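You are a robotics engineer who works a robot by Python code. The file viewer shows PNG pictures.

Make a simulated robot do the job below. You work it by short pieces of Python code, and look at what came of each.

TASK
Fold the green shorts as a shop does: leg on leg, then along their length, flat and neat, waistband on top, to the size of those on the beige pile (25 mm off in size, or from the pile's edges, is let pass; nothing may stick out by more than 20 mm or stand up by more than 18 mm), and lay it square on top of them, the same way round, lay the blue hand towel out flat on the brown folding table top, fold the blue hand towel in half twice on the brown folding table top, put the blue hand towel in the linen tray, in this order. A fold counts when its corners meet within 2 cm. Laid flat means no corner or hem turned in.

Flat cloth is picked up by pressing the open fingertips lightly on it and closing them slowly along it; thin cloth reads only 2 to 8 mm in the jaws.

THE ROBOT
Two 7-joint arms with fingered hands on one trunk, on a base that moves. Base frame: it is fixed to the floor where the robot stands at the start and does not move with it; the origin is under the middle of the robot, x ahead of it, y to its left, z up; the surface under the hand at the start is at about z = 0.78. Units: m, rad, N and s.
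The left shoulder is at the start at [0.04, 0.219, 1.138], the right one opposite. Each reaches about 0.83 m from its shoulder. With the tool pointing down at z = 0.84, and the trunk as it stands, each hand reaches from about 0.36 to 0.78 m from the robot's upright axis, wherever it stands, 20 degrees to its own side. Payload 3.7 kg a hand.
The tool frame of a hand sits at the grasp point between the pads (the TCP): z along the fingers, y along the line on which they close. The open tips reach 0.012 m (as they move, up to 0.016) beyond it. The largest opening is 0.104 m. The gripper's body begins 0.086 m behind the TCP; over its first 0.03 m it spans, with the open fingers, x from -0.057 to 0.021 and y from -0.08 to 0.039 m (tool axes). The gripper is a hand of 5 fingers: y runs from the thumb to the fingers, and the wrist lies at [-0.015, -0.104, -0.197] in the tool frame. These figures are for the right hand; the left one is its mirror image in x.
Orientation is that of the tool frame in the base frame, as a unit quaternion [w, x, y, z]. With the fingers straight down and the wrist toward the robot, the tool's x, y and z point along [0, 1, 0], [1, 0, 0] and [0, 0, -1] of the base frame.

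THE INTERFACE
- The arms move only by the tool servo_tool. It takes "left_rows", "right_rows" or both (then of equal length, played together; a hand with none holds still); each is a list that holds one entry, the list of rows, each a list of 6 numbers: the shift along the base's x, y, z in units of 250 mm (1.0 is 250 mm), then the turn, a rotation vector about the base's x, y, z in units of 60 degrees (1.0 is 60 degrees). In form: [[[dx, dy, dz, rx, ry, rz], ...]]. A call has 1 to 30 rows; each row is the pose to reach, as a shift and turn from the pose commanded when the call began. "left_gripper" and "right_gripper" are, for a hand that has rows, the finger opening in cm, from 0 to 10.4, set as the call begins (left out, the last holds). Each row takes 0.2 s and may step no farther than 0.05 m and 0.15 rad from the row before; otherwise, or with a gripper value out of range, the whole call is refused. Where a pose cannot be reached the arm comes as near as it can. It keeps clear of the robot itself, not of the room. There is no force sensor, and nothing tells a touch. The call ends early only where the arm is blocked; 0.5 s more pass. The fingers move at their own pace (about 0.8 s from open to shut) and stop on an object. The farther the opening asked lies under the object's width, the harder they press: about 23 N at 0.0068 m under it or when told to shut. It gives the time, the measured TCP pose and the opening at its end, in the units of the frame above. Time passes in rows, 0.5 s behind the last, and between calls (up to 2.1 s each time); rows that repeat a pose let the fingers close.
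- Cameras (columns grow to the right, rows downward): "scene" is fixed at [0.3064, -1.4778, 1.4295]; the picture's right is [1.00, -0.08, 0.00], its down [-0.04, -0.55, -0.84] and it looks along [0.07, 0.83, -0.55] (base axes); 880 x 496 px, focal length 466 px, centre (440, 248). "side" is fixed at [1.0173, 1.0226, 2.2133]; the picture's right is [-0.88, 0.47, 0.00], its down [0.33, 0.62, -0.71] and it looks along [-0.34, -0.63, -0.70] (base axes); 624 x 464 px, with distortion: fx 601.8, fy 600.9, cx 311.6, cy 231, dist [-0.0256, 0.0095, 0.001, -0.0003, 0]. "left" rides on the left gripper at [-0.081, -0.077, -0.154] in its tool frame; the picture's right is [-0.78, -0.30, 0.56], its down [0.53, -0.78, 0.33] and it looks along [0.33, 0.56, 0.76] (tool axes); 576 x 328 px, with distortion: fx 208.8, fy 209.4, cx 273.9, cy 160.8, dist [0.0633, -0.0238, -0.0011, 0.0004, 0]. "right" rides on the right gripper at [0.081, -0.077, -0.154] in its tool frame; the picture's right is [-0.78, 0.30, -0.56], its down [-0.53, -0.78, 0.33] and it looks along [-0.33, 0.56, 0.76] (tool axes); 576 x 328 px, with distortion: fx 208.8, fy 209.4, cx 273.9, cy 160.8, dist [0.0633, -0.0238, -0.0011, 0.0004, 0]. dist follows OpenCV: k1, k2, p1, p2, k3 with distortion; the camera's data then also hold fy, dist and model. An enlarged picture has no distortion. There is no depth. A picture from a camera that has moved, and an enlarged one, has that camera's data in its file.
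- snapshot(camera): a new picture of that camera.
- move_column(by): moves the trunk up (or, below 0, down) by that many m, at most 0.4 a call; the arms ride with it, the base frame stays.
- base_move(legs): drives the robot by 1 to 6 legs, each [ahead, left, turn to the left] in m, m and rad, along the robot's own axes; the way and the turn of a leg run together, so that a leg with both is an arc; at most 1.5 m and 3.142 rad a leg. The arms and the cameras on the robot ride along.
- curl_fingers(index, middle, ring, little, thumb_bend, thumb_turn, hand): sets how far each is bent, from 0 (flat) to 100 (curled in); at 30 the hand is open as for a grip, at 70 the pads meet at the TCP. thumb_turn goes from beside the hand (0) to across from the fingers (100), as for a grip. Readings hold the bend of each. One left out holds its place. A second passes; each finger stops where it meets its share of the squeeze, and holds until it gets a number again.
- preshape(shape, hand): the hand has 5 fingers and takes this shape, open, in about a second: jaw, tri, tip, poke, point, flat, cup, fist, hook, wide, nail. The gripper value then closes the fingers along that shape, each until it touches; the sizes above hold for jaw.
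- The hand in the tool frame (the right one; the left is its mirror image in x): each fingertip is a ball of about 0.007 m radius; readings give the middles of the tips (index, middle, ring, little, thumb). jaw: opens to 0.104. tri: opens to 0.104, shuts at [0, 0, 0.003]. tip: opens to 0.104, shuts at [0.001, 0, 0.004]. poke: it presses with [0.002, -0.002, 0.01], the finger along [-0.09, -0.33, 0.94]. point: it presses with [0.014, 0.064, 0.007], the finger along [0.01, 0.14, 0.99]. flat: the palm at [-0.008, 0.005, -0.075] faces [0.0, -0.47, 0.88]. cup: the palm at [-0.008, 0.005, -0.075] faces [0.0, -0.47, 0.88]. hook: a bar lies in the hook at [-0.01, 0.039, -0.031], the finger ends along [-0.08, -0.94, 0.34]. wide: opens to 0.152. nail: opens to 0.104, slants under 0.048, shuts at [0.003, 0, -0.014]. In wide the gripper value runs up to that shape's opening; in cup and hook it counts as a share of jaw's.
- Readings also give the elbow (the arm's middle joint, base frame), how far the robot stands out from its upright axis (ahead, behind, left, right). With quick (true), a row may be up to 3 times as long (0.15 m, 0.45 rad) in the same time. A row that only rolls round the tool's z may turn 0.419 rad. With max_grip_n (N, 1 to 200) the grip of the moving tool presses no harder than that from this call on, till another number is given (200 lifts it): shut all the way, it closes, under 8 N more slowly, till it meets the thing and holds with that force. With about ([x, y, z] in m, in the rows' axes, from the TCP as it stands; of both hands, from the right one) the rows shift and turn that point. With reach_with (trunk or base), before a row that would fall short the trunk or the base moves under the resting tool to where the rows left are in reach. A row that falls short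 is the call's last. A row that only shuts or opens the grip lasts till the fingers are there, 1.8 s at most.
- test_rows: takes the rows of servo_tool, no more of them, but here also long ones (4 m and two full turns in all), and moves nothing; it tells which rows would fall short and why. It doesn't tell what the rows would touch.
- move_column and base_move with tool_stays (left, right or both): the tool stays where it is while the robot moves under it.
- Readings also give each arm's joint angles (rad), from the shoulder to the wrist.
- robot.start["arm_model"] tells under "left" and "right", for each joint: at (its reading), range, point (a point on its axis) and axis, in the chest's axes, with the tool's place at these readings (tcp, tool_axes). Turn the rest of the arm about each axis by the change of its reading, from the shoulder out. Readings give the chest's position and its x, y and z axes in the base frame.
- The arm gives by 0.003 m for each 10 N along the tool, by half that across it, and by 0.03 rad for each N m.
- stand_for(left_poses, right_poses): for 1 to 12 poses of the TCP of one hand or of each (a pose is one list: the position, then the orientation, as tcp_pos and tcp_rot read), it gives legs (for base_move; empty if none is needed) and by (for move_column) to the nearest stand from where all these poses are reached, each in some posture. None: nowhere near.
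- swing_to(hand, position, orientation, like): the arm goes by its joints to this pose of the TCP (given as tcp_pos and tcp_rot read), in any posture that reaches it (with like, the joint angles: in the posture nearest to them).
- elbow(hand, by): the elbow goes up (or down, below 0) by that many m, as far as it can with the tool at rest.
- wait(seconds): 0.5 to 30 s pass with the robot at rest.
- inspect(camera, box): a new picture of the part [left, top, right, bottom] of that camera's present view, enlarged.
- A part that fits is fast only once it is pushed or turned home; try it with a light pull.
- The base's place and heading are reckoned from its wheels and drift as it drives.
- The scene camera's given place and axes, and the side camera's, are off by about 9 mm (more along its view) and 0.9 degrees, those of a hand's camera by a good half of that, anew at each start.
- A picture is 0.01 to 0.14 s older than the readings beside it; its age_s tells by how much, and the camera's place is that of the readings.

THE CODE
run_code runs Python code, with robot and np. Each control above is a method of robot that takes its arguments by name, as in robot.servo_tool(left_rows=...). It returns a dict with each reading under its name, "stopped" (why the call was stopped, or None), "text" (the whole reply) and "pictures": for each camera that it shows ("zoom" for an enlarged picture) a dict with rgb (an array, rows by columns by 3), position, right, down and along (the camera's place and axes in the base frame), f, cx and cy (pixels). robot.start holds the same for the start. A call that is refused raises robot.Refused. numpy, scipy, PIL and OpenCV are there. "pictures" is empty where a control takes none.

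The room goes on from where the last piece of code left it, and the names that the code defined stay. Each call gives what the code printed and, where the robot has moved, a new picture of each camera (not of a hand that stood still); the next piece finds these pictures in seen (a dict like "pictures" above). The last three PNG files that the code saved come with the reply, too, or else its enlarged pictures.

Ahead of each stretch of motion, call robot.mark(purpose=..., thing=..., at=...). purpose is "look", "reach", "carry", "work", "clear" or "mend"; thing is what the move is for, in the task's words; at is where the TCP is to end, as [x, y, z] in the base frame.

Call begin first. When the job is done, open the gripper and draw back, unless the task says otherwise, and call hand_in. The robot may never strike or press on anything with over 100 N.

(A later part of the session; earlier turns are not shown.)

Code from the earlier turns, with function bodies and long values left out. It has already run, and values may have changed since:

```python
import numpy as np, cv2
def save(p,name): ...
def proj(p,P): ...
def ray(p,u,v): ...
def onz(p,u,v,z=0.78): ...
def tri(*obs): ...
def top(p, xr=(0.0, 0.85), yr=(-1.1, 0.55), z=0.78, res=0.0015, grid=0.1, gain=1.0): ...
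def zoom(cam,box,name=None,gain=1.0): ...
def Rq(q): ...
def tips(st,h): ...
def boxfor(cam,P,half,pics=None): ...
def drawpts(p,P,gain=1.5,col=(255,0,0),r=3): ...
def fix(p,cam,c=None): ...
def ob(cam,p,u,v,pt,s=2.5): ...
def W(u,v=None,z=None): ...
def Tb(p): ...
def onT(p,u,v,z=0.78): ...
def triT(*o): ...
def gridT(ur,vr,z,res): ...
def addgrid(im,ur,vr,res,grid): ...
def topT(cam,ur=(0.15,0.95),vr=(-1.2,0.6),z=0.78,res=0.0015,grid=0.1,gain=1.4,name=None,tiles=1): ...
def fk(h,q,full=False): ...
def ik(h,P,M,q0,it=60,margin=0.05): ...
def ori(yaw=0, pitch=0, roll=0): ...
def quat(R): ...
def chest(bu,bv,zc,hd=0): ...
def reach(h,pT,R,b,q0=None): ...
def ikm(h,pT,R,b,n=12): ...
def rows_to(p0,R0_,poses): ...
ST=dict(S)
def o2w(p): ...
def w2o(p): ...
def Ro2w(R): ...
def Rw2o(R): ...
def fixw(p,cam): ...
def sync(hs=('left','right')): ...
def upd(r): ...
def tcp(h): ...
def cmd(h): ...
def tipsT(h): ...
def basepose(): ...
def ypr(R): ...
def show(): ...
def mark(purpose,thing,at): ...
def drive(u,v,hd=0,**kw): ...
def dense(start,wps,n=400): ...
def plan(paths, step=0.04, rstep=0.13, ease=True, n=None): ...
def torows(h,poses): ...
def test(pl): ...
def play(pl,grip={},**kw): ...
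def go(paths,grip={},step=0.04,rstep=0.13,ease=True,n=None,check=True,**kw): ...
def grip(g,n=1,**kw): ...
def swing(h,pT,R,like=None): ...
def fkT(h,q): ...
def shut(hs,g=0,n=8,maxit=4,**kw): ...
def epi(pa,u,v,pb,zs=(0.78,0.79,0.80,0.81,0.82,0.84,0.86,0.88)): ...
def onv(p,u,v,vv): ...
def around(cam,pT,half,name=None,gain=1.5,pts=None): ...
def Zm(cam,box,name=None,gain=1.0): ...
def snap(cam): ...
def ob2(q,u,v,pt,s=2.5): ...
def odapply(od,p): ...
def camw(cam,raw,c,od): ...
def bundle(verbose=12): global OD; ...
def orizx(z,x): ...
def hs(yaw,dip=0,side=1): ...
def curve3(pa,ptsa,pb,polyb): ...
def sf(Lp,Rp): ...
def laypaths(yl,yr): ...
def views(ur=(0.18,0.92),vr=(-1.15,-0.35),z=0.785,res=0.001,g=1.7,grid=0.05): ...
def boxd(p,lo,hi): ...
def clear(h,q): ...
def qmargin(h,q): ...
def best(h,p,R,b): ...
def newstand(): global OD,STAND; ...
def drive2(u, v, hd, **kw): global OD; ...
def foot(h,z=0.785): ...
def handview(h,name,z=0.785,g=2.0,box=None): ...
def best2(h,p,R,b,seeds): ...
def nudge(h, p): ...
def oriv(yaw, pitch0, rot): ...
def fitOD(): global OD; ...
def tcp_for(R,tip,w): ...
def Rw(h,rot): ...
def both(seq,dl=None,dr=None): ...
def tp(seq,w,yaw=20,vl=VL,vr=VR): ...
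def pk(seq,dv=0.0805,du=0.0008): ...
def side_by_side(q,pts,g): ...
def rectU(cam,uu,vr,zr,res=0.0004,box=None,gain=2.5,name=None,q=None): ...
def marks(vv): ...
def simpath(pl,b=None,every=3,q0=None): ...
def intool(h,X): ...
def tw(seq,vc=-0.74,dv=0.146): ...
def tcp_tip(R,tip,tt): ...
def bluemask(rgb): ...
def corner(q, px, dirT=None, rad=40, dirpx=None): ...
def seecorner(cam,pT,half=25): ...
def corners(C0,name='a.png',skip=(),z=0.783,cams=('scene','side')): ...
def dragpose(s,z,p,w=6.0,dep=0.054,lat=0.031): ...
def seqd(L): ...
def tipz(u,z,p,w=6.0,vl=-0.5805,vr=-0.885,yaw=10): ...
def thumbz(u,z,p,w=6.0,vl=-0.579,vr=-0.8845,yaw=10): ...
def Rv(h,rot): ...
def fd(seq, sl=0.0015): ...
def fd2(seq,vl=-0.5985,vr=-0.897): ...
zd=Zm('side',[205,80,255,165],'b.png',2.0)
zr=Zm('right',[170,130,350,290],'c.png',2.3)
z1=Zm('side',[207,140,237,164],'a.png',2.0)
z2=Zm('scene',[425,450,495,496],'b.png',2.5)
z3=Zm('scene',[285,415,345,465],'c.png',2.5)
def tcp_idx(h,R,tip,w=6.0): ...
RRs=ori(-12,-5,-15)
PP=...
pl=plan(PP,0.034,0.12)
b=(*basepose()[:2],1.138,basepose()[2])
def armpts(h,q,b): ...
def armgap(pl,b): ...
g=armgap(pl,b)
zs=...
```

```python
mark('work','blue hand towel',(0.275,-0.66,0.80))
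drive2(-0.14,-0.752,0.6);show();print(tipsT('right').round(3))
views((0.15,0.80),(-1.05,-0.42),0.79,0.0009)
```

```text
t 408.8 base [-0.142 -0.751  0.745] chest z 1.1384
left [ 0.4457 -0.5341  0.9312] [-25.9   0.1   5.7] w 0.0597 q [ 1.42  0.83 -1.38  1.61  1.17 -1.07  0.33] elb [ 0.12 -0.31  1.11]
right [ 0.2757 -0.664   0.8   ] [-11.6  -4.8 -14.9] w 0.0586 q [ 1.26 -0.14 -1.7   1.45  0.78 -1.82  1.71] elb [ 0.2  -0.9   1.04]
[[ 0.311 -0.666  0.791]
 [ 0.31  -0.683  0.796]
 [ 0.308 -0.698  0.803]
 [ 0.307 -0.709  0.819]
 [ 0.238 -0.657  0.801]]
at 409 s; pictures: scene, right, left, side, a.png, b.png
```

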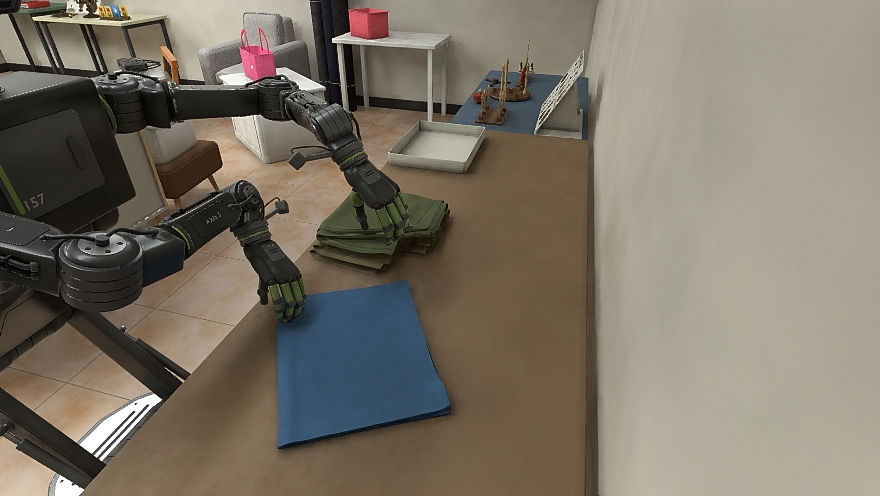

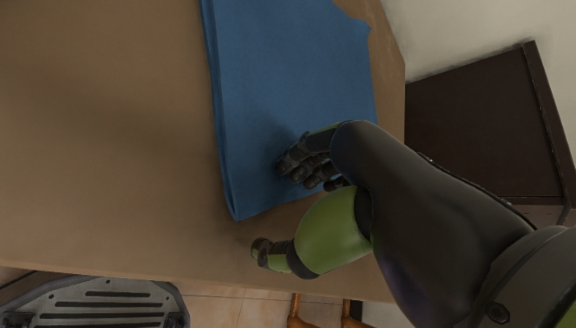

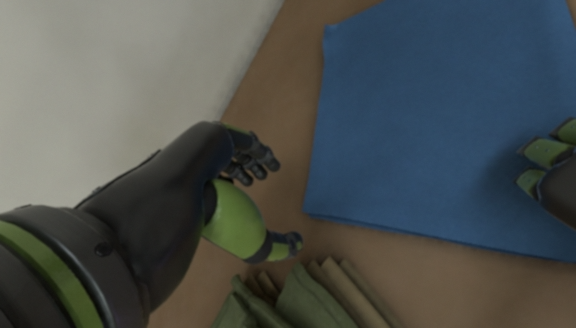

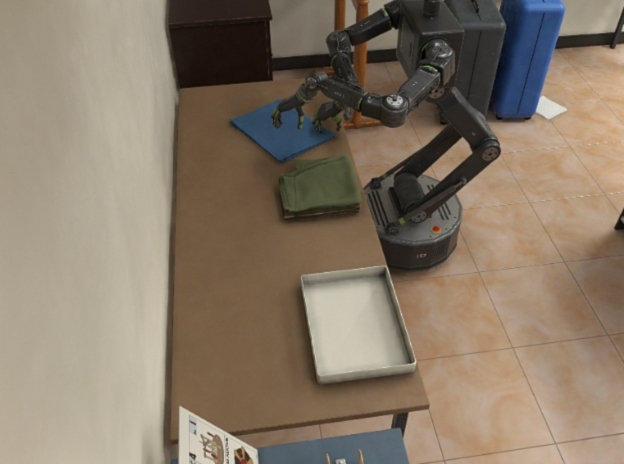

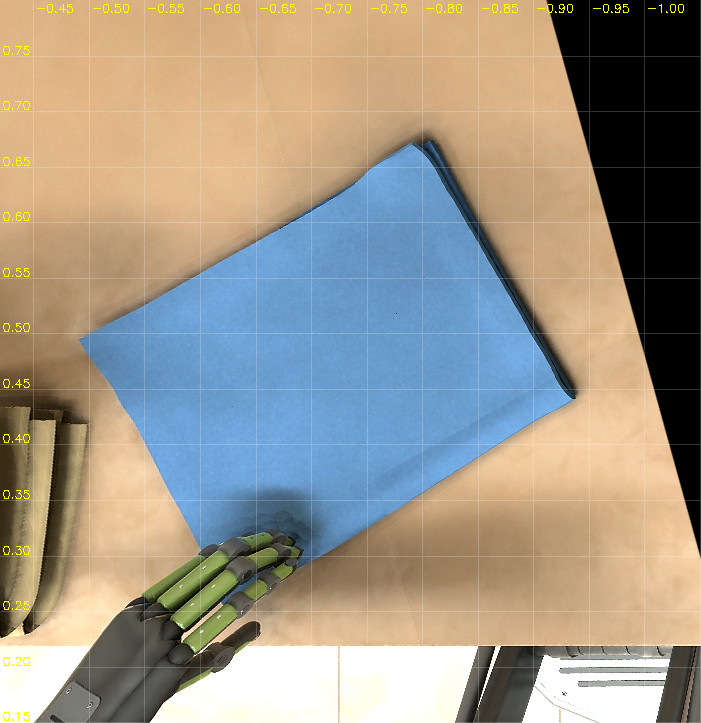

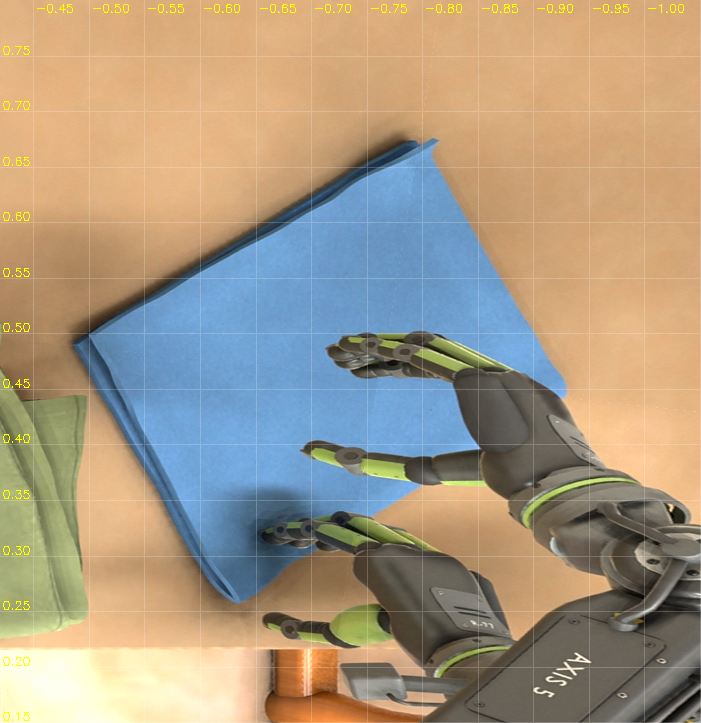

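```python
R1=ori(-3,-5,-15);R2=ori(6,-5,-15);RLs=ori(-30,-5,15)
PP={'right':[(tcp_idx('right',R1,(0.292,-0.72,0.791)),R1),(tcp_idx('right',R2,(0.283,-0.785,0.791)),R2)],
    'left':[((0.415,-0.56,0.89),ori(-28,-2,10)),(tcp_idx('left',RLs,(0.41,-0.612,0.83)),RLs)]}
pl=plan(PP,0.022,0.1);b=(*basepose()[:2],1.138,basepose()[2]);simpath(pl,b,0);g=armgap(pl,b);print('gap',g)
if g>0.02:
    mark('work','blue hand towel',PP['right'][-1][0])
    play(pl);show();print(tipsT('right').round(3));print(tipsT('left').round(3))
    views((0.15,0.80),(-1.05,-0.42),0.79,0.0009)
```

```text
right maxerr 0.0 min elbow z 1.043 min clear 0.138 end [ 1.33  0.34 -1.82  2.04  0.68 -1.68  1.59]
left maxerr 0.0003 min elbow z 1.071 min clear 0.234 end [ 1.3   0.73 -1.53  1.81  0.81 -1.15  0.59]
gap 0.056
t 411.1 base [-0.142 -0.751  0.745] chest z 1.1391
left [ 0.381  -0.5884  0.8368] [-30.   -5.1  14.8] w 0.0597 q [ 1.27  0.75 -1.51  1.84  0.8  -1.15  0.59] elb [ 0.13 -0.33  1.07]
right [ 0.2478 -0.7946  0.8023] [  5.9  -4.9 -14.9] w 0.0592 q [ 1.3   0.34 -1.78  2.05  0.66 -1.71  1.58] elb [ 0.2  -1.06  1.06]
[[ 0.283 -0.786  0.794]
 [ 0.286 -0.802  0.798]
 [ 0.288 -0.817  0.805]
 [ 0.292 -0.828  0.822]
 [ 0.21  -0.799  0.804]]
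[[ 0.41  -0.611  0.828]
 [ 0.418 -0.597  0.833]
 [ 0.427 -0.584  0.84 ]
 [ 0.437 -0.576  0.856]
 [ 0.348 -0.569  0.837]]
at 411 s; pictures: scene, right, left, side, a.png, b.png
```

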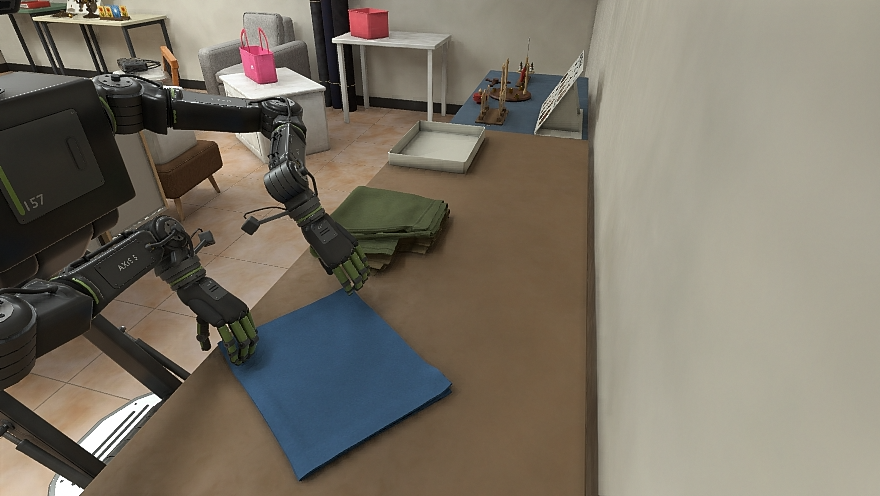

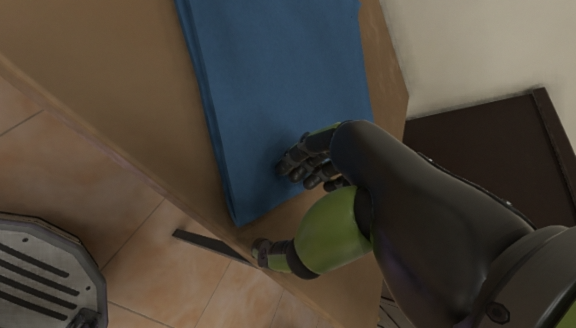

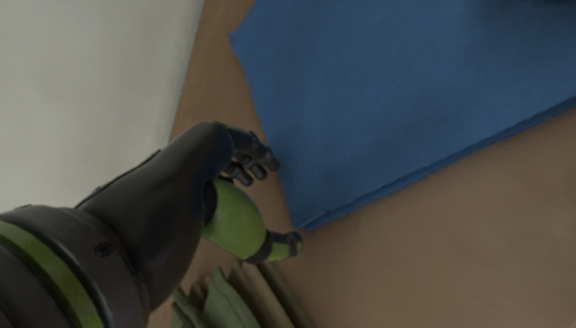

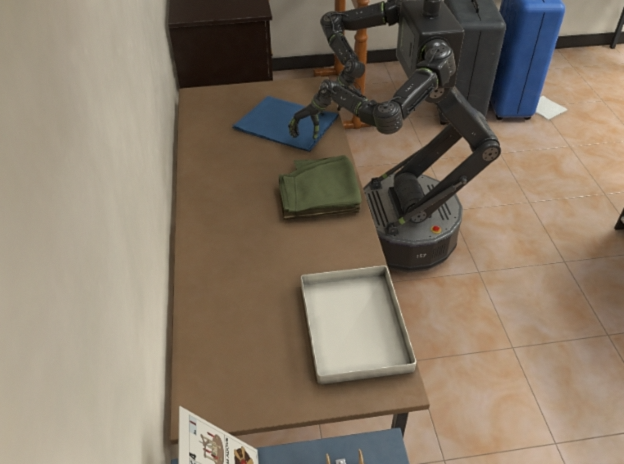

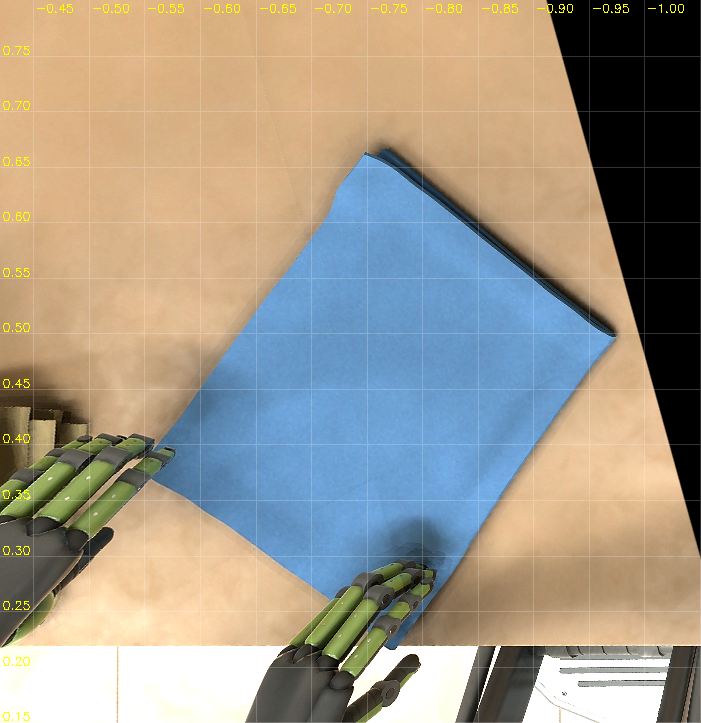

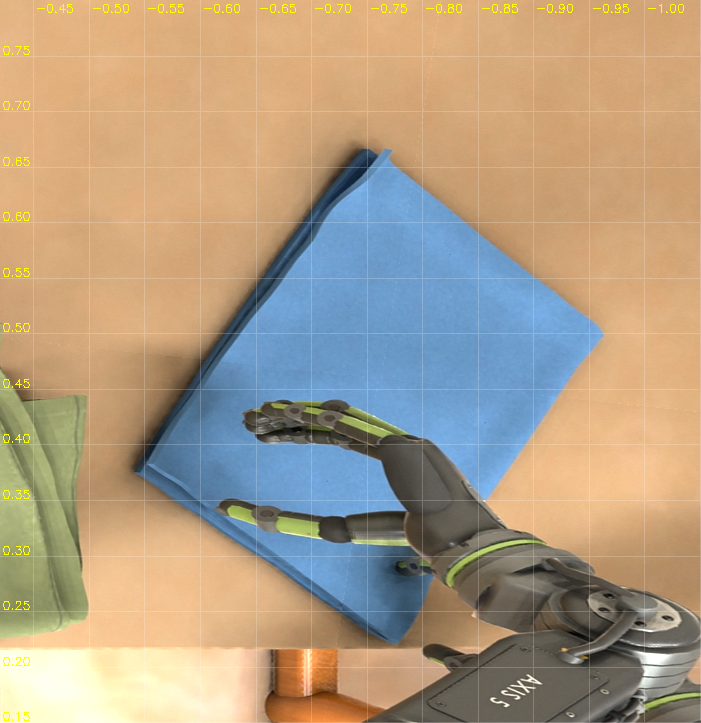

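```python
Ri0=np.array([0.283,-0.786]);Ri1=np.array([0.221,-0.857]);th0=-34.7
def turn(s,z,p,roll):
    th=np.radians(th0*(1-s));l=np.array([-np.sin(th),np.cos(th)]);r=Ri0+(Ri1-Ri0)*s;lf=r+0.2163*l
    RL_=ori(-30+20*s,p,roll);RR_=ori(6+4*s,p,-roll)
    return {'left':(tcp_idx('left',RL_,(*lf,z)),RL_),'right':(tcp_idx('right',RR_,(*r,z)),RR_)}
t0=turn(0,0.7905,-5,15)
go({'left':[t0['left']]},step=0.016,check=False)
PT2=seqd([turn(0.35,0.7905,-5,15),turn(0.72,0.7905,-4,13),turn(0.89,0.791,12,6),turn(1,0.792,30,0)])
pl=plan(PT2,0.02,0.11);simpath(pl,b,0);print('gap',armgap(pl,b))
print([(p+Tb(R.apply([0,-0.037,0.003]))).round(3).tolist() for p,R in pl['left']])
mark('work','blue hand towel',PT2['right'][-1][0])
play(pl);show();print(tipsT('right').round(3));print(tipsT('left').round(3))
views((0.10,0.65),(-1.0,-0.5),0.79,0.0007)
```

```text
left maxerr 0.0002 min elbow z 0.962 min clear 0.008 end [ 0.65  0.88 -1.82  2.35 -0.73 -1.42  1.69]
right maxerr 0.0003 min elbow z 1.006 min clear 0.002 end [ 1.04  0.75 -2.28  2.36 -0.64 -1.65  1.96]
gap 0.003
[[0.336, -0.568, 0.799], [0.32, -0.57, 0.799], [0.301, -0.573, 0.799], [0.281, -0.577, 0.799], [0.262, -0.581, 0.799], [0.242, -0.587, 0.799], [0.223, -0.593, 0.799], [0.206, -0.598, 0.798], [0.193, -0.603, 0.793], [0.181, -0.608, 0.785], [0.173, -0.612, 0.777], [0.166, -0.616, 0.771], [0.162, -0.619, 0.764], [0.159, -0.622, 0.759], [0.158, -0.624, 0.756]]
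t 415.9 base [-0.142 -0.751  0.745] chest z 1.1388
left [ 0.1881 -0.6282  0.7784] [-9.7 30.1 -0.3] w 0.0607 q [ 0.64  0.9  -1.82  2.37 -0.74 -1.42  1.7 ] elb [ 0.02 -0.3   0.97]
right [ 0.1883 -0.8704  0.7784] [10.  29.9  0.2] w 0.0594 q [ 0.92  0.8  -2.15  2.37 -0.68 -1.6   1.87] elb [ 0.08 -1.19  0.99]
[[ 0.221 -0.859  0.793]
 [ 0.224 -0.875  0.793]
 [ 0.226 -0.892  0.796]
 [ 0.223 -0.908  0.809]
 [ 0.157 -0.876  0.757]]
[[ 0.221 -0.64   0.794]
 [ 0.223 -0.623  0.794]
 [ 0.225 -0.606  0.797]
 [ 0.224 -0.59   0.809]
 [ 0.157 -0.623  0.757]]
at 416 s; pictures: scene, right, left, side, a.png, b.png
```

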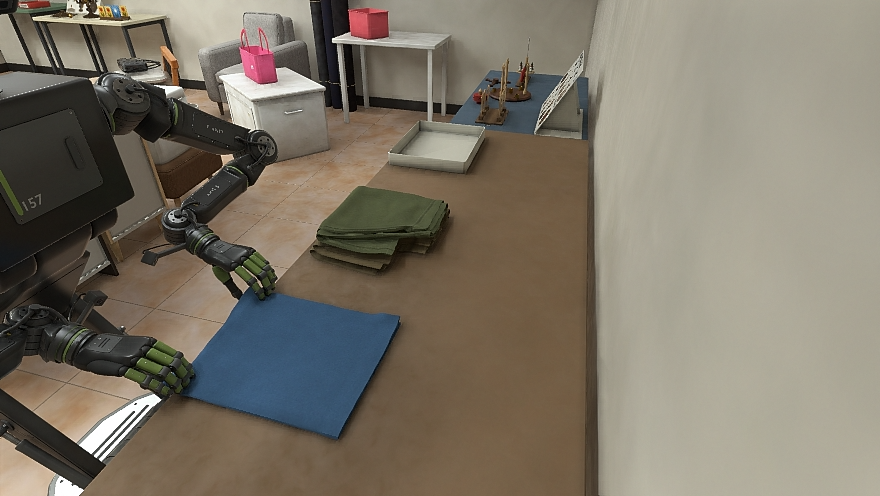

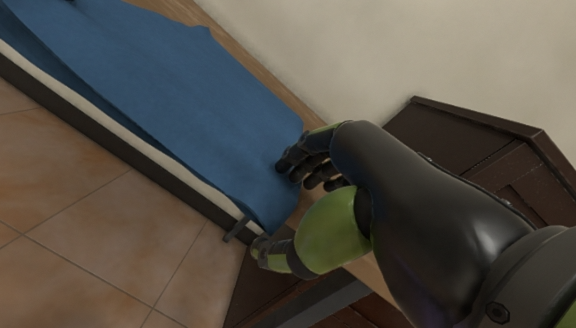

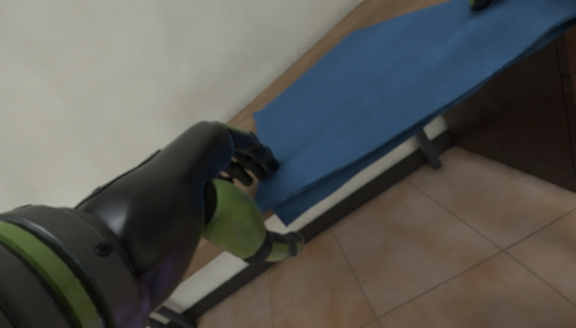

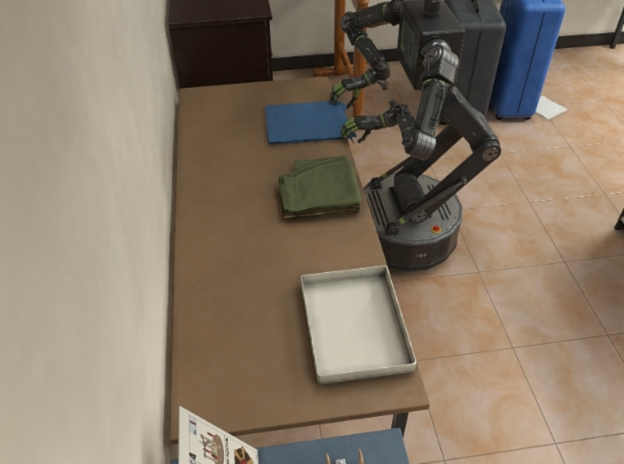

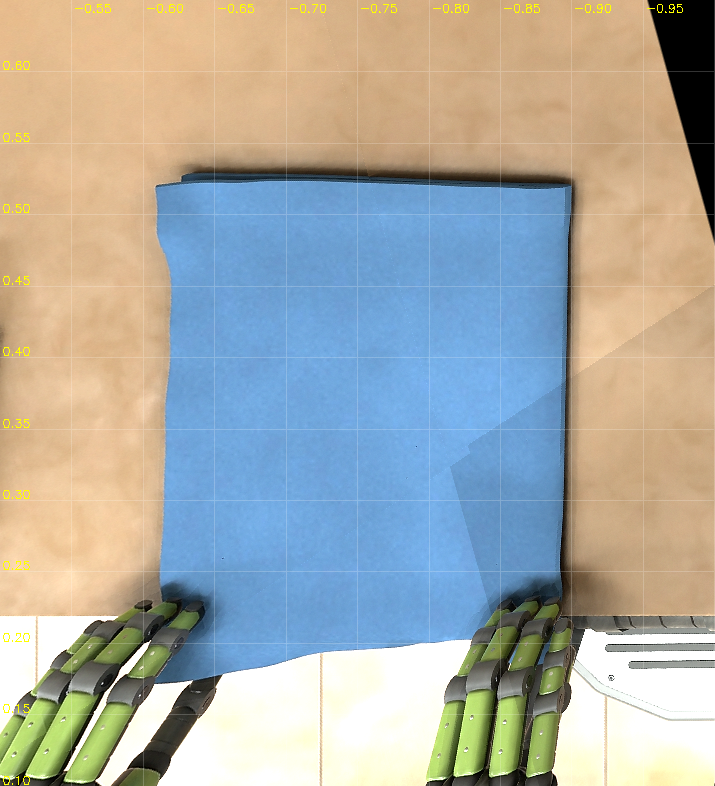

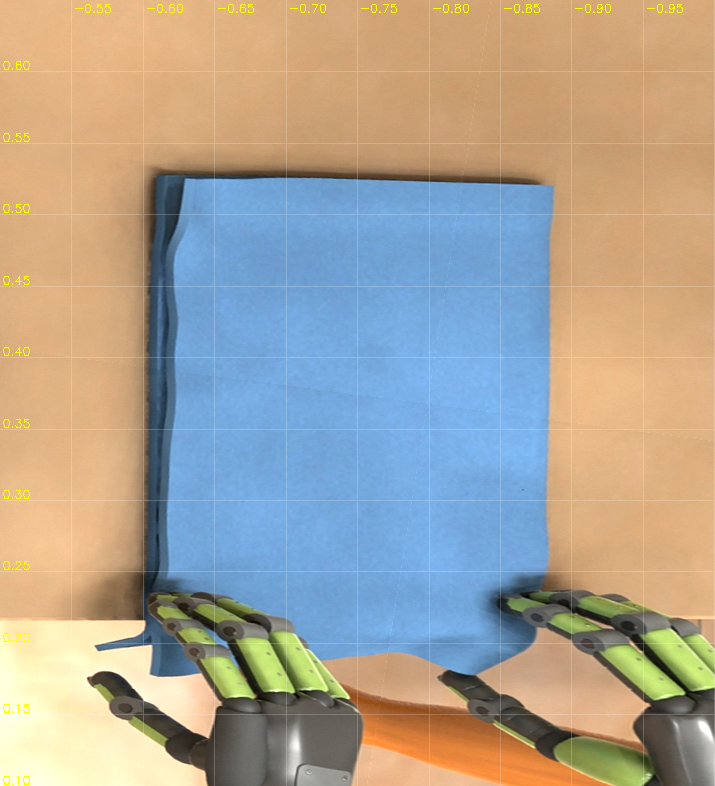

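```python
ql=Zm('left',[230,140,350,260],'a.png',2.6);qr=Zm('right',[220,140,340,260],'b.png',2.6)
qd=Zm('side',[325,85,375,150],None);save(drawpts(qd,W(np.vstack([tipsT('left'),tipsT('right')])),2.0),'c.png')
print(proj(qd,W(np.vstack([tipsT('left'),tipsT('right')]))).round(0).tolist())
```

```text
[[273.0, 334.0], [275.0, 351.0], [277.0, 364.0], [284.0, 362.0], [386.0, 393.0], [209.0, 124.0], [199.0, 110.0], [192.0, 92.0], [192.0, 59.0], [306.0, 150.0]]
at 416 s; pictures: a.png, b.png, c.png
```

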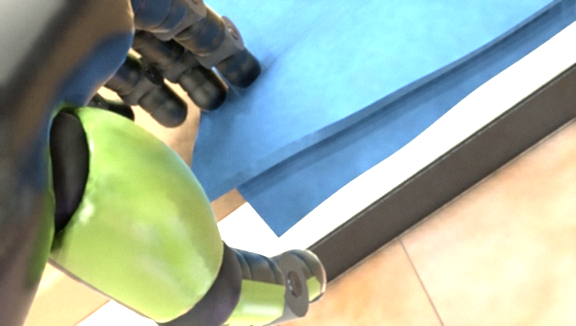

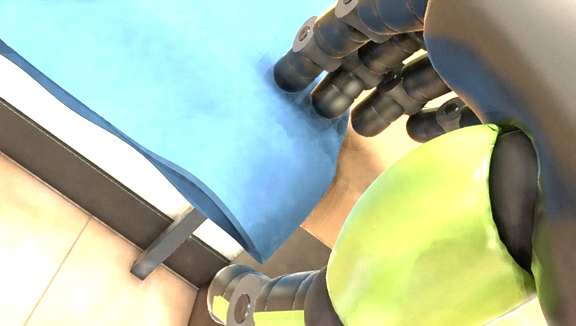

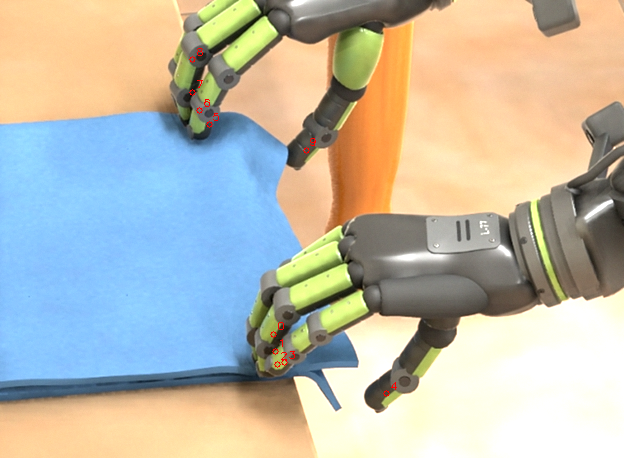

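```python
tl=tips(ST,'left');tr=tips(ST,'right')
ob2(qd,376,398,tl[4]);ob2(qd,297,157,tr[4]);ob2(qd,199,128,tr[0]);ob2(qd,268,367,tl[2],4)
zs=Zm('scene',[205,255,295,315]);zs2=Zm('scene',[130,345,220,410])
fitOD();pts=np.vstack([tipsT('left'),tipsT('right')]);print(pts.round(3))
save(drawpts(zs,W(pts),2.3),'a.png');save(drawpts(zs2,W(pts),2.3),'b.png');print(proj(zs,W(pts[:5])).round(0).tolist(),proj(zs2,W(pts[5:])).round(0).tolist())
ql=Zm('left',[230,140,350,260]);qr=Zm('right',[220,140,340,260])
print('E lower',triT((ql,281,237),(qd,338,410)),'E upper',onv(qd,358,366,-0.604).round(4),'F',triT((qr,261,263),(qd,287,150)))
print([onv(qd,*p,-0.609).round(4).tolist() for p in[(300,375),(317,378),(328,393),(338,410)]])
```

```text
res [ 0.2  0.1 -0.2 -1.2  0.1  0.3 -0.2  0.4] OD [-0.0009  0.0244  0.0367] base [-0.1353 -0.7469  0.7583]
[[ 0.227 -0.636  0.794]
 [ 0.23  -0.619  0.794]
 [ 0.231 -0.602  0.797]
 [ 0.23  -0.586  0.809]
 [ 0.163 -0.619  0.757]
 [ 0.228 -0.855  0.793]
 [ 0.231 -0.871  0.793]
 [ 0.232 -0.888  0.796]
 [ 0.23  -0.904  0.809]
 [ 0.163 -0.872  0.757]]
[[560.0, 352.0], [604.0, 313.0], [642.0, 266.0], [664.0, 192.0], [410.0, 379.0]] [[577.0, 236.0], [539.0, 292.0], [489.0, 344.0], [405.0, 361.0], [333.0, 338.0]]
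E lower (array([ 0.1864, -0.6161,  0.7534]), [0.0003, 0.0003]) E upper [ 0.178 -0.604  0.792] F (array([ 0.1701, -0.8735,  0.7626]), [0.0021, 0.0021])
[[0.211, -0.609, 0.786], [0.201, -0.609, 0.782], [0.194, -0.609, 0.771], [0.188, -0.609, 0.758]]
at 416 s; pictures: a.png, b.png
```

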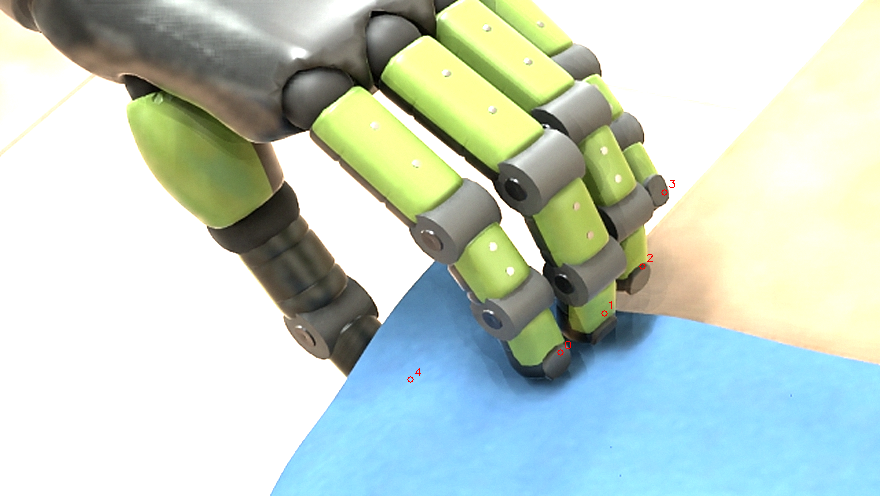

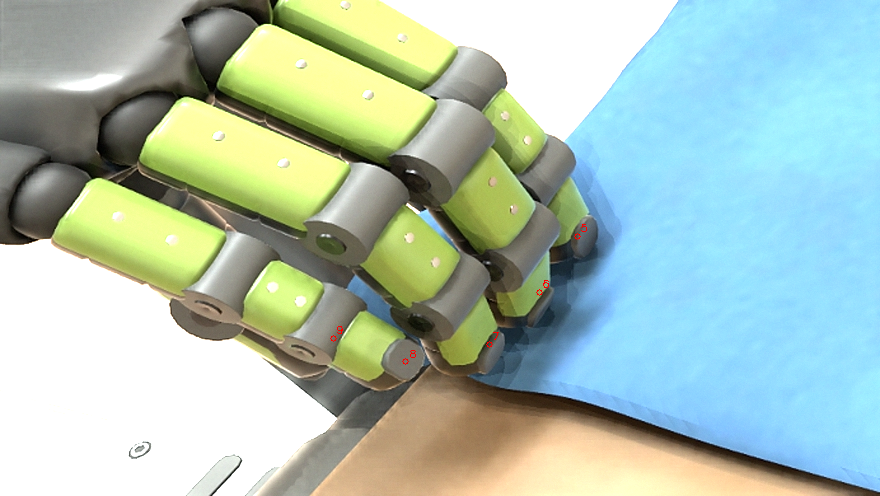

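```python
ob2(zs,540,351,tl[0],4);ob2(zs2,567,232,tr[0],4);ob2(zs2,468,345,tr[2],4);fitOD()
pts=np.vstack([tipsT('left'),tipsT('right')]);print(pts[[0,1,5,6]].round(4))
cl=cmd('left');cr=cmd('right')
tl_=cl[0]+Tb(cl[1].apply([0,0.037,0.004]));tr_=cr[0]+Tb(cr[1].apply([0,0.037,0.004]));print(tl_,tr_)
u0=(tl_[0]+tr_[0])/2
Pc=seqd([tipz(u0-0.0035,0.7925,52,vl=tl_[1],vr=tr_[1]),tipz(u0-0.006,0.793,68,vl=tl_[1],vr=tr_[1]),thumbz(0.2005,0.741,72,vl=-0.633,vr=-0.859),thumbz(0.197,0.756,72,vl=-0.633,vr=-0.859),thumbz(0.192,0.77,72,vl=-0.633,vr=-0.859)])
pl=plan(Pc,0.013,0.125);b=(*basepose()[:2],1.138,basepose()[2]);simpath(pl,b,0);print('gap',armgap(pl,b))
print([(p+Tb(R.apply([0,-0.037,0.003]))).round(3).tolist() for p,R in pl['left']])
mark('reach','blue hand towel',(0.2,-0.859,0.795))
play(pl);show()
for h in('left','right'): print(h,tipsT(h).round(3).tolist())
ql=Zm('left',[230,150,350,280],'a.png',2.6);qr=Zm('right',[210,150,330,280],'b.png',2.6)
qd=Zm('side',[325,85,375,150],'c.png',2.0)
```

```text
res [ 1.3 -0.3  1.  -1.6  1.4 -0.2  0.5  0.1  2.9  0.6 -0.2  1.2  2.4  0. ] OD [-0.0023  0.0242  0.0358] base [-0.1372 -0.7475  0.7105]
[[ 0.2256 -0.6367  0.7935]
 [ 0.2277 -0.6199  0.7939]
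 [ 0.2255 -0.856   0.7932]
 [ 0.2286 -0.8719  0.7934]]
[ 0.22661196 -0.63181129  0.792     ] [ 0.22647591 -0.85992894  0.792     ]
left maxerr 0.0003 min elbow z 0.905 min clear 0.016 end [ 0.49  0.73 -1.9   1.91 -1.61 -1.66  2.03]
right maxerr 0.0002 min elbow z 0.922 min clear 0.014 end [ 0.73  0.63 -2.23  1.91 -1.46 -1.92  2.04]
gap 0.073
[[0.165, -0.621, 0.752], [0.168, -0.622, 0.746], [0.173, -0.623, 0.74], [0.178, -0.624, 0.734], [0.184, -0.625, 0.729], [0.19, -0.626, 0.725], [0.197, -0.63, 0.73], [0.2, -0.633, 0.743], [0.197, -0.633, 0.755], [0.194, -0.633, 0.765], [0.192, -0.633, 0.77]]
t 419.7 base [-0.137 -0.748  0.71 ] chest z 1.1396
left [ 0.2008 -0.6336  0.8076] [-9.6 71.6 -0.3] w 0.0604 q [ 0.48  0.74 -1.9   1.92 -1.61 -1.66  2.03] elb [ 0.01 -0.33  0.92]
right [ 0.1987 -0.8587  0.8064] [ 9.7 72.   0.3] w 0.0591 q [ 0.52  0.71 -1.97  1.92 -1.59 -1.73  2.02] elb [ 0.03 -1.16  0.92]
left [[0.215, -0.642, 0.842], [0.219, -0.625, 0.841], [0.217, -0.608, 0.843], [0.209, -0.591, 0.85], [0.192, -0.632, 0.77]]
right [[0.213, -0.851, 0.84], [0.216, -0.867, 0.842], [0.216, -0.884, 0.842], [0.206, -0.901, 0.847], [0.189, -0.861, 0.769]]
at 420 s; pictures: scene, right, left, side, a.png, b.png, c.png
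```

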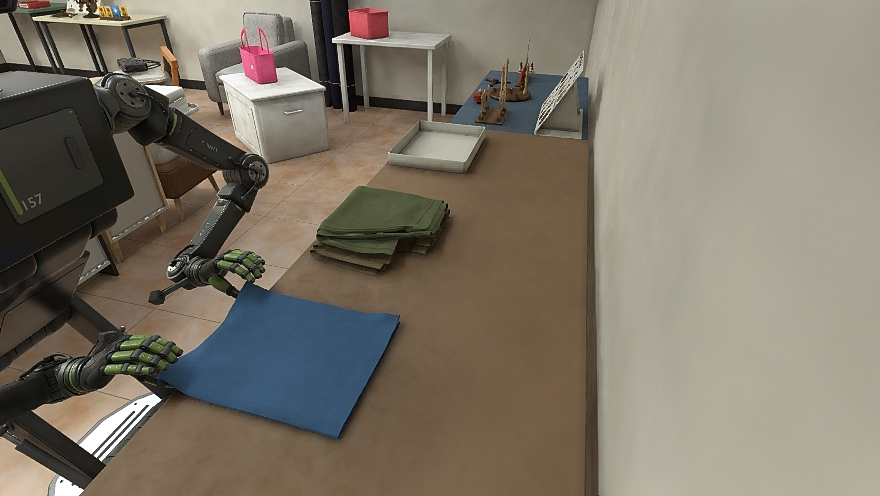

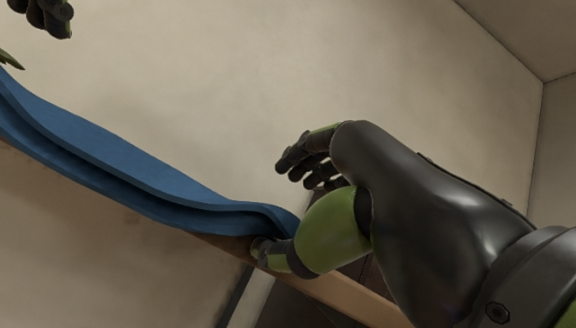

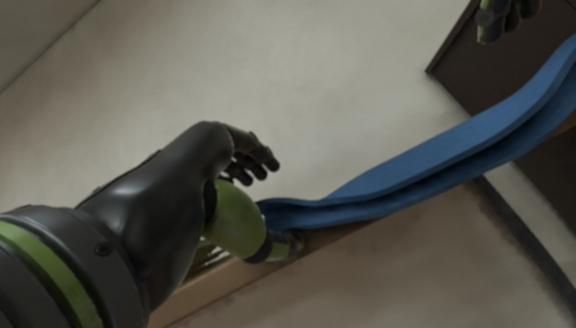

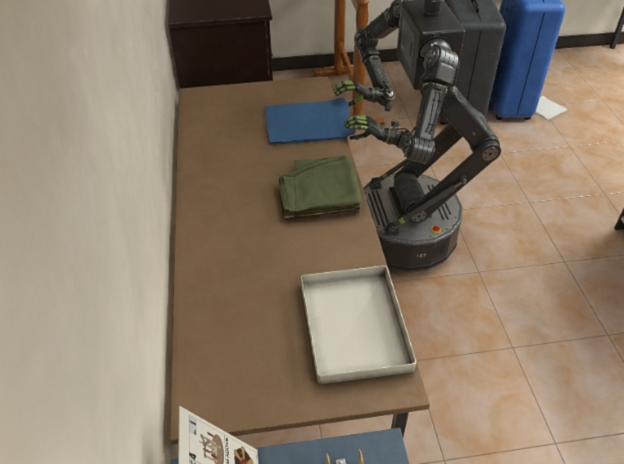

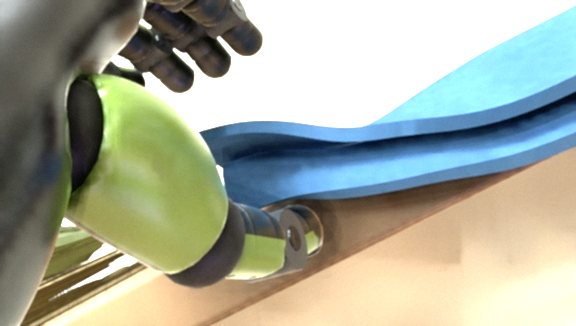

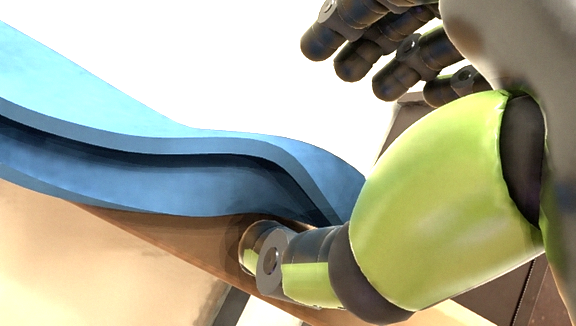

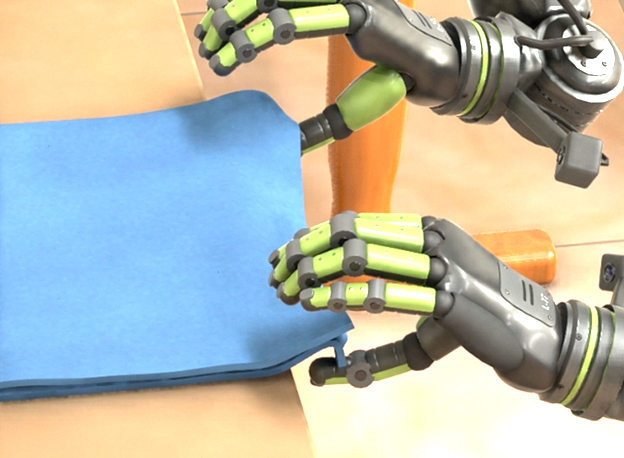

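```python
show()
```

```text
t 419.7 base [-0.137 -0.748  0.71 ] chest z 1.1396
left [ 0.2008 -0.6336  0.8076] [-9.6 71.6 -0.3] w 0.0604 q [ 0.48  0.74 -1.9   1.92 -1.61 -1.66  2.03] elb [ 0.01 -0.33  0.92]
right [ 0.1987 -0.8587  0.8064] [ 9.7 72.   0.3] w 0.0591 q [ 0.52  0.71 -1.97  1.92 -1.59 -1.73  2.02] elb [ 0.03 -1.16  0.92]
at 420 s; pictures: none, as the robot has not moved
```

```python
print(tipsT('left').round(4));print(tipsT('right').round(4))
for cam in ('side','scene'):
    s=snap(cam);print(cam,proj(s,W(np.array([[0.2,-0.62,0.78],[0.2,-0.87,0.78]]))))
```

```text
[[ 0.2153 -0.6419  0.8417]
 [ 0.2189 -0.6255  0.8411]
 [ 0.2173 -0.6083  0.8431]
 [ 0.2093 -0.5909  0.8499]
 [ 0.1916 -0.6321  0.7702]]
[[ 0.2131 -0.8506  0.8404]
 [ 0.2161 -0.8673  0.8417]
 [ 0.2162 -0.8836  0.8418]
 [ 0.2064 -0.9012  0.8475]
 [ 0.1892 -0.8605  0.7694]]
side [[350.42801481 137.40515063]
 [339.67990868 103.34968313]]
scene [[258.68045558 295.77640544]
 [175.53185421 384.1956551 ]]
at 420 s; pictures: none, as the robot has not moved
```

```python
q1=Zm('side',[300,80,400,160],'a.png',1.8)
q2=Zm('scene',[130,250,330,420],'b.png',1.6)
q3=Zm('left',[170,90,420,300],'c.png',1.8)
```

```text
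at 420 s; pictures: a.png, b.png, c.png
```

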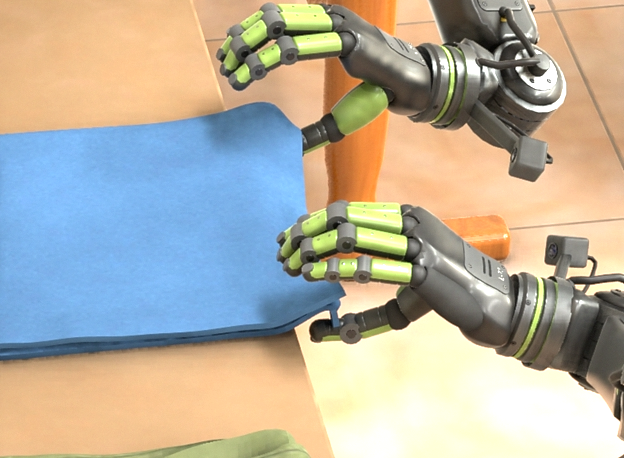

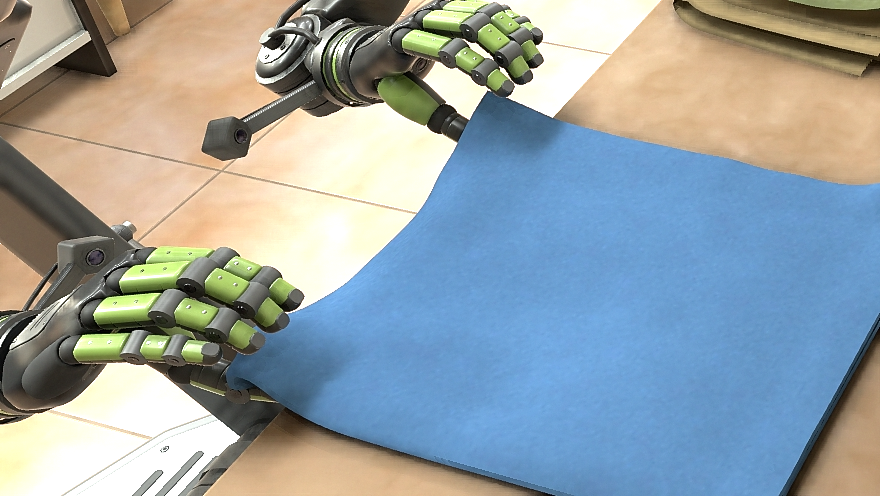

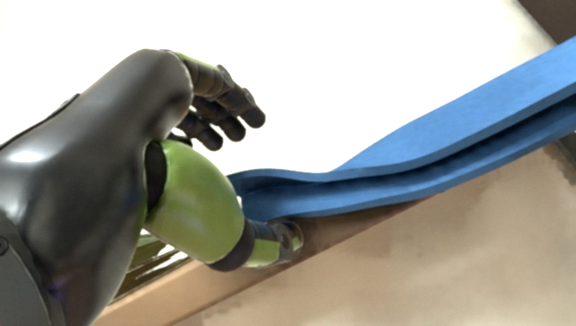

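```python
q1=Zm('side',[337,122,367,146],'a.png',1.8)
q3=Zm('left',[250,140,340,220],'b.png',2.2)
q4=Zm('right',[170,100,400,290],'c.png',2.0)
print(proj(q1,W(tipsT('left'))))
```

```text
[[220.17045189  39.16307238]
 [217.99833222  79.16191851]
 [236.52543961 111.1150898 ]
 [281.45595298 125.60457774]
 [308.68158816 282.19439271]]
at 420 s; pictures: a.png, b.png, c.png
```

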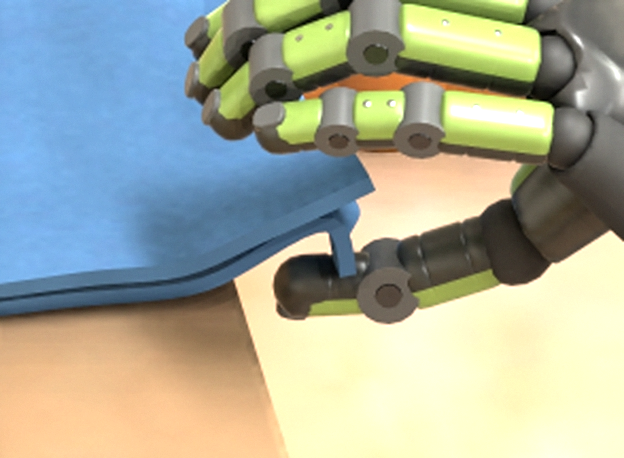

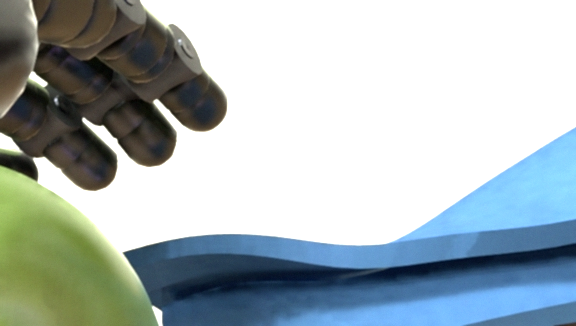

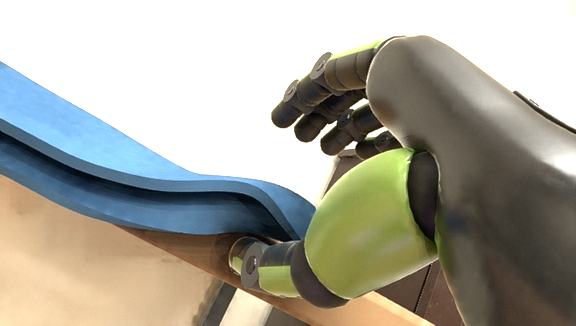

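```python
for nm,(x,y) in dict(upper_top=(357,158),upper_bot=(373,188),low_tip=(347,275),hump=(335,218),hump2=(358,215),tabedge=(230,275),flat=(100,300),flat0=(5,305)).items():
    print(nm,[onv(q1,x,y,v).tolist() for v in (-0.605,-0.615,-0.63)], onT(q1,x,y,0.785).round(3))
q5=Zm('scene',[215,265,295,315],'a.png',1.8)
q6=Zm('scene',[160,345,230,400],'b.png',1.8)
```

```text
upper_top [[0.186, -0.605, 0.828], [0.184, -0.615, 0.82], [0.181, -0.63, 0.81]] [ 0.173 -0.664  0.785]
upper_bot [[0.182, -0.605, 0.818], [0.18, -0.615, 0.811], [0.176, -0.63, 0.8]] [ 0.172 -0.65   0.785]
low_tip [[0.188, -0.605, 0.792], [0.185, -0.615, 0.784], [0.182, -0.63, 0.773]] [ 0.186 -0.614  0.785]
hump [[0.191, -0.605, 0.81], [0.189, -0.615, 0.802], [0.186, -0.63, 0.791]] [ 0.184 -0.639  0.785]
hump2 [[0.185, -0.605, 0.81], [0.183, -0.615, 0.803], [0.18, -0.63, 0.792]] [ 0.178 -0.639  0.785]
tabedge [[0.218, -0.605, 0.795], [0.216, -0.615, 0.788], [0.213, -0.63, 0.776]] [ 0.215 -0.618  0.785]
flat [[0.252, -0.605, 0.791], [0.25, -0.615, 0.784], [0.247, -0.63, 0.772]] [ 0.25  -0.613  0.785]
flat0 [[0.276, -0.605, 0.792], [0.275, -0.615, 0.785], [0.272, -0.63, 0.774]] [ 0.275 -0.615  0.785]
at 420 s; pictures: a.png, b.png
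```

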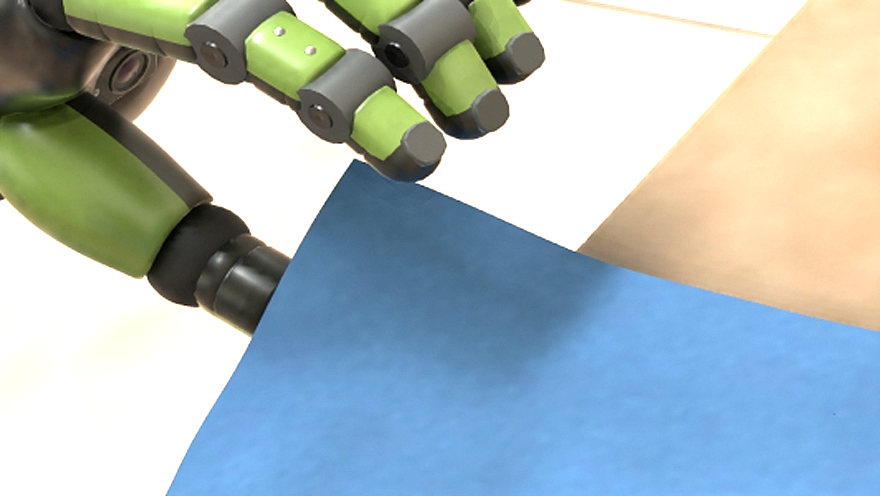

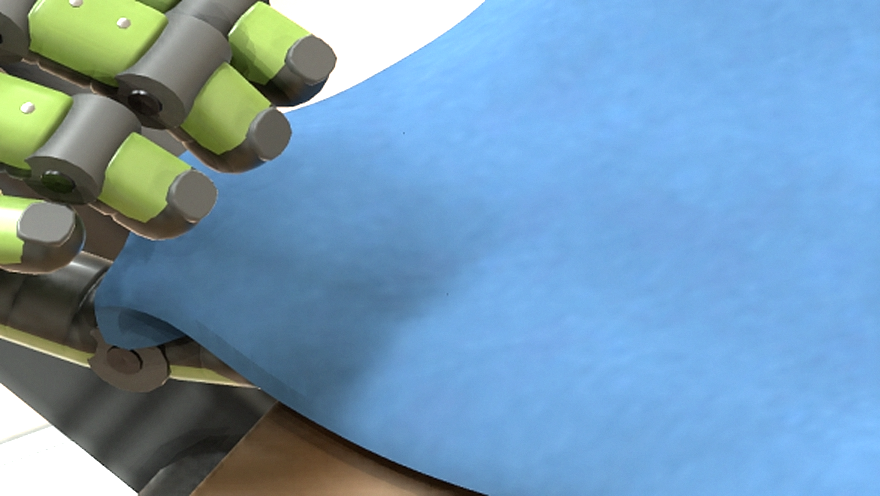

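```python
mark('reach','blue hand towel',(0.188,-0.634,0.817))
P={h:[(cmd(h)[0]+np.array([-0.008,0,0.002]),cmd(h)[1]),(cmd(h)[0]+np.array([-0.0135 if h=='left' else -0.012,0,0.009]),cmd(h)[1])] for h in('left','right')}
r=go(P,step=0.006,check=False)
show();print(tipsT('left')[4],tipsT('right')[4])
q1=Zm('side',[337,122,367,146],'a.png',1.8)
q6=Zm('scene',[150,340,230,400],'b.png',1.8)
q4=Zm('right',[170,100,400,290],'c.png',2.0)
```

```text
t 421.1 base [-0.137 -0.748  0.71 ] chest z 1.1399
left [ 0.1869 -0.6339  0.8151] [-9.6 71.6 -0.2] w 0.0604 q [ 0.46  0.76 -1.91  1.97 -1.64 -1.68  2.  ] elb [ 0.   -0.33  0.92]
right [ 0.1887 -0.8579  0.8141] [ 9.5 72.1  0.6] w 0.0591 q [ 0.47  0.74 -1.92  1.96 -1.63 -1.7   1.98] elb [ 0.02 -1.17  0.91]
[ 0.17775849 -0.63251022  0.77771587] [ 0.17922033 -0.85963481  0.77707101]
at 421 s; pictures: scene, right, left, side, a.png, b.png, c.png
```

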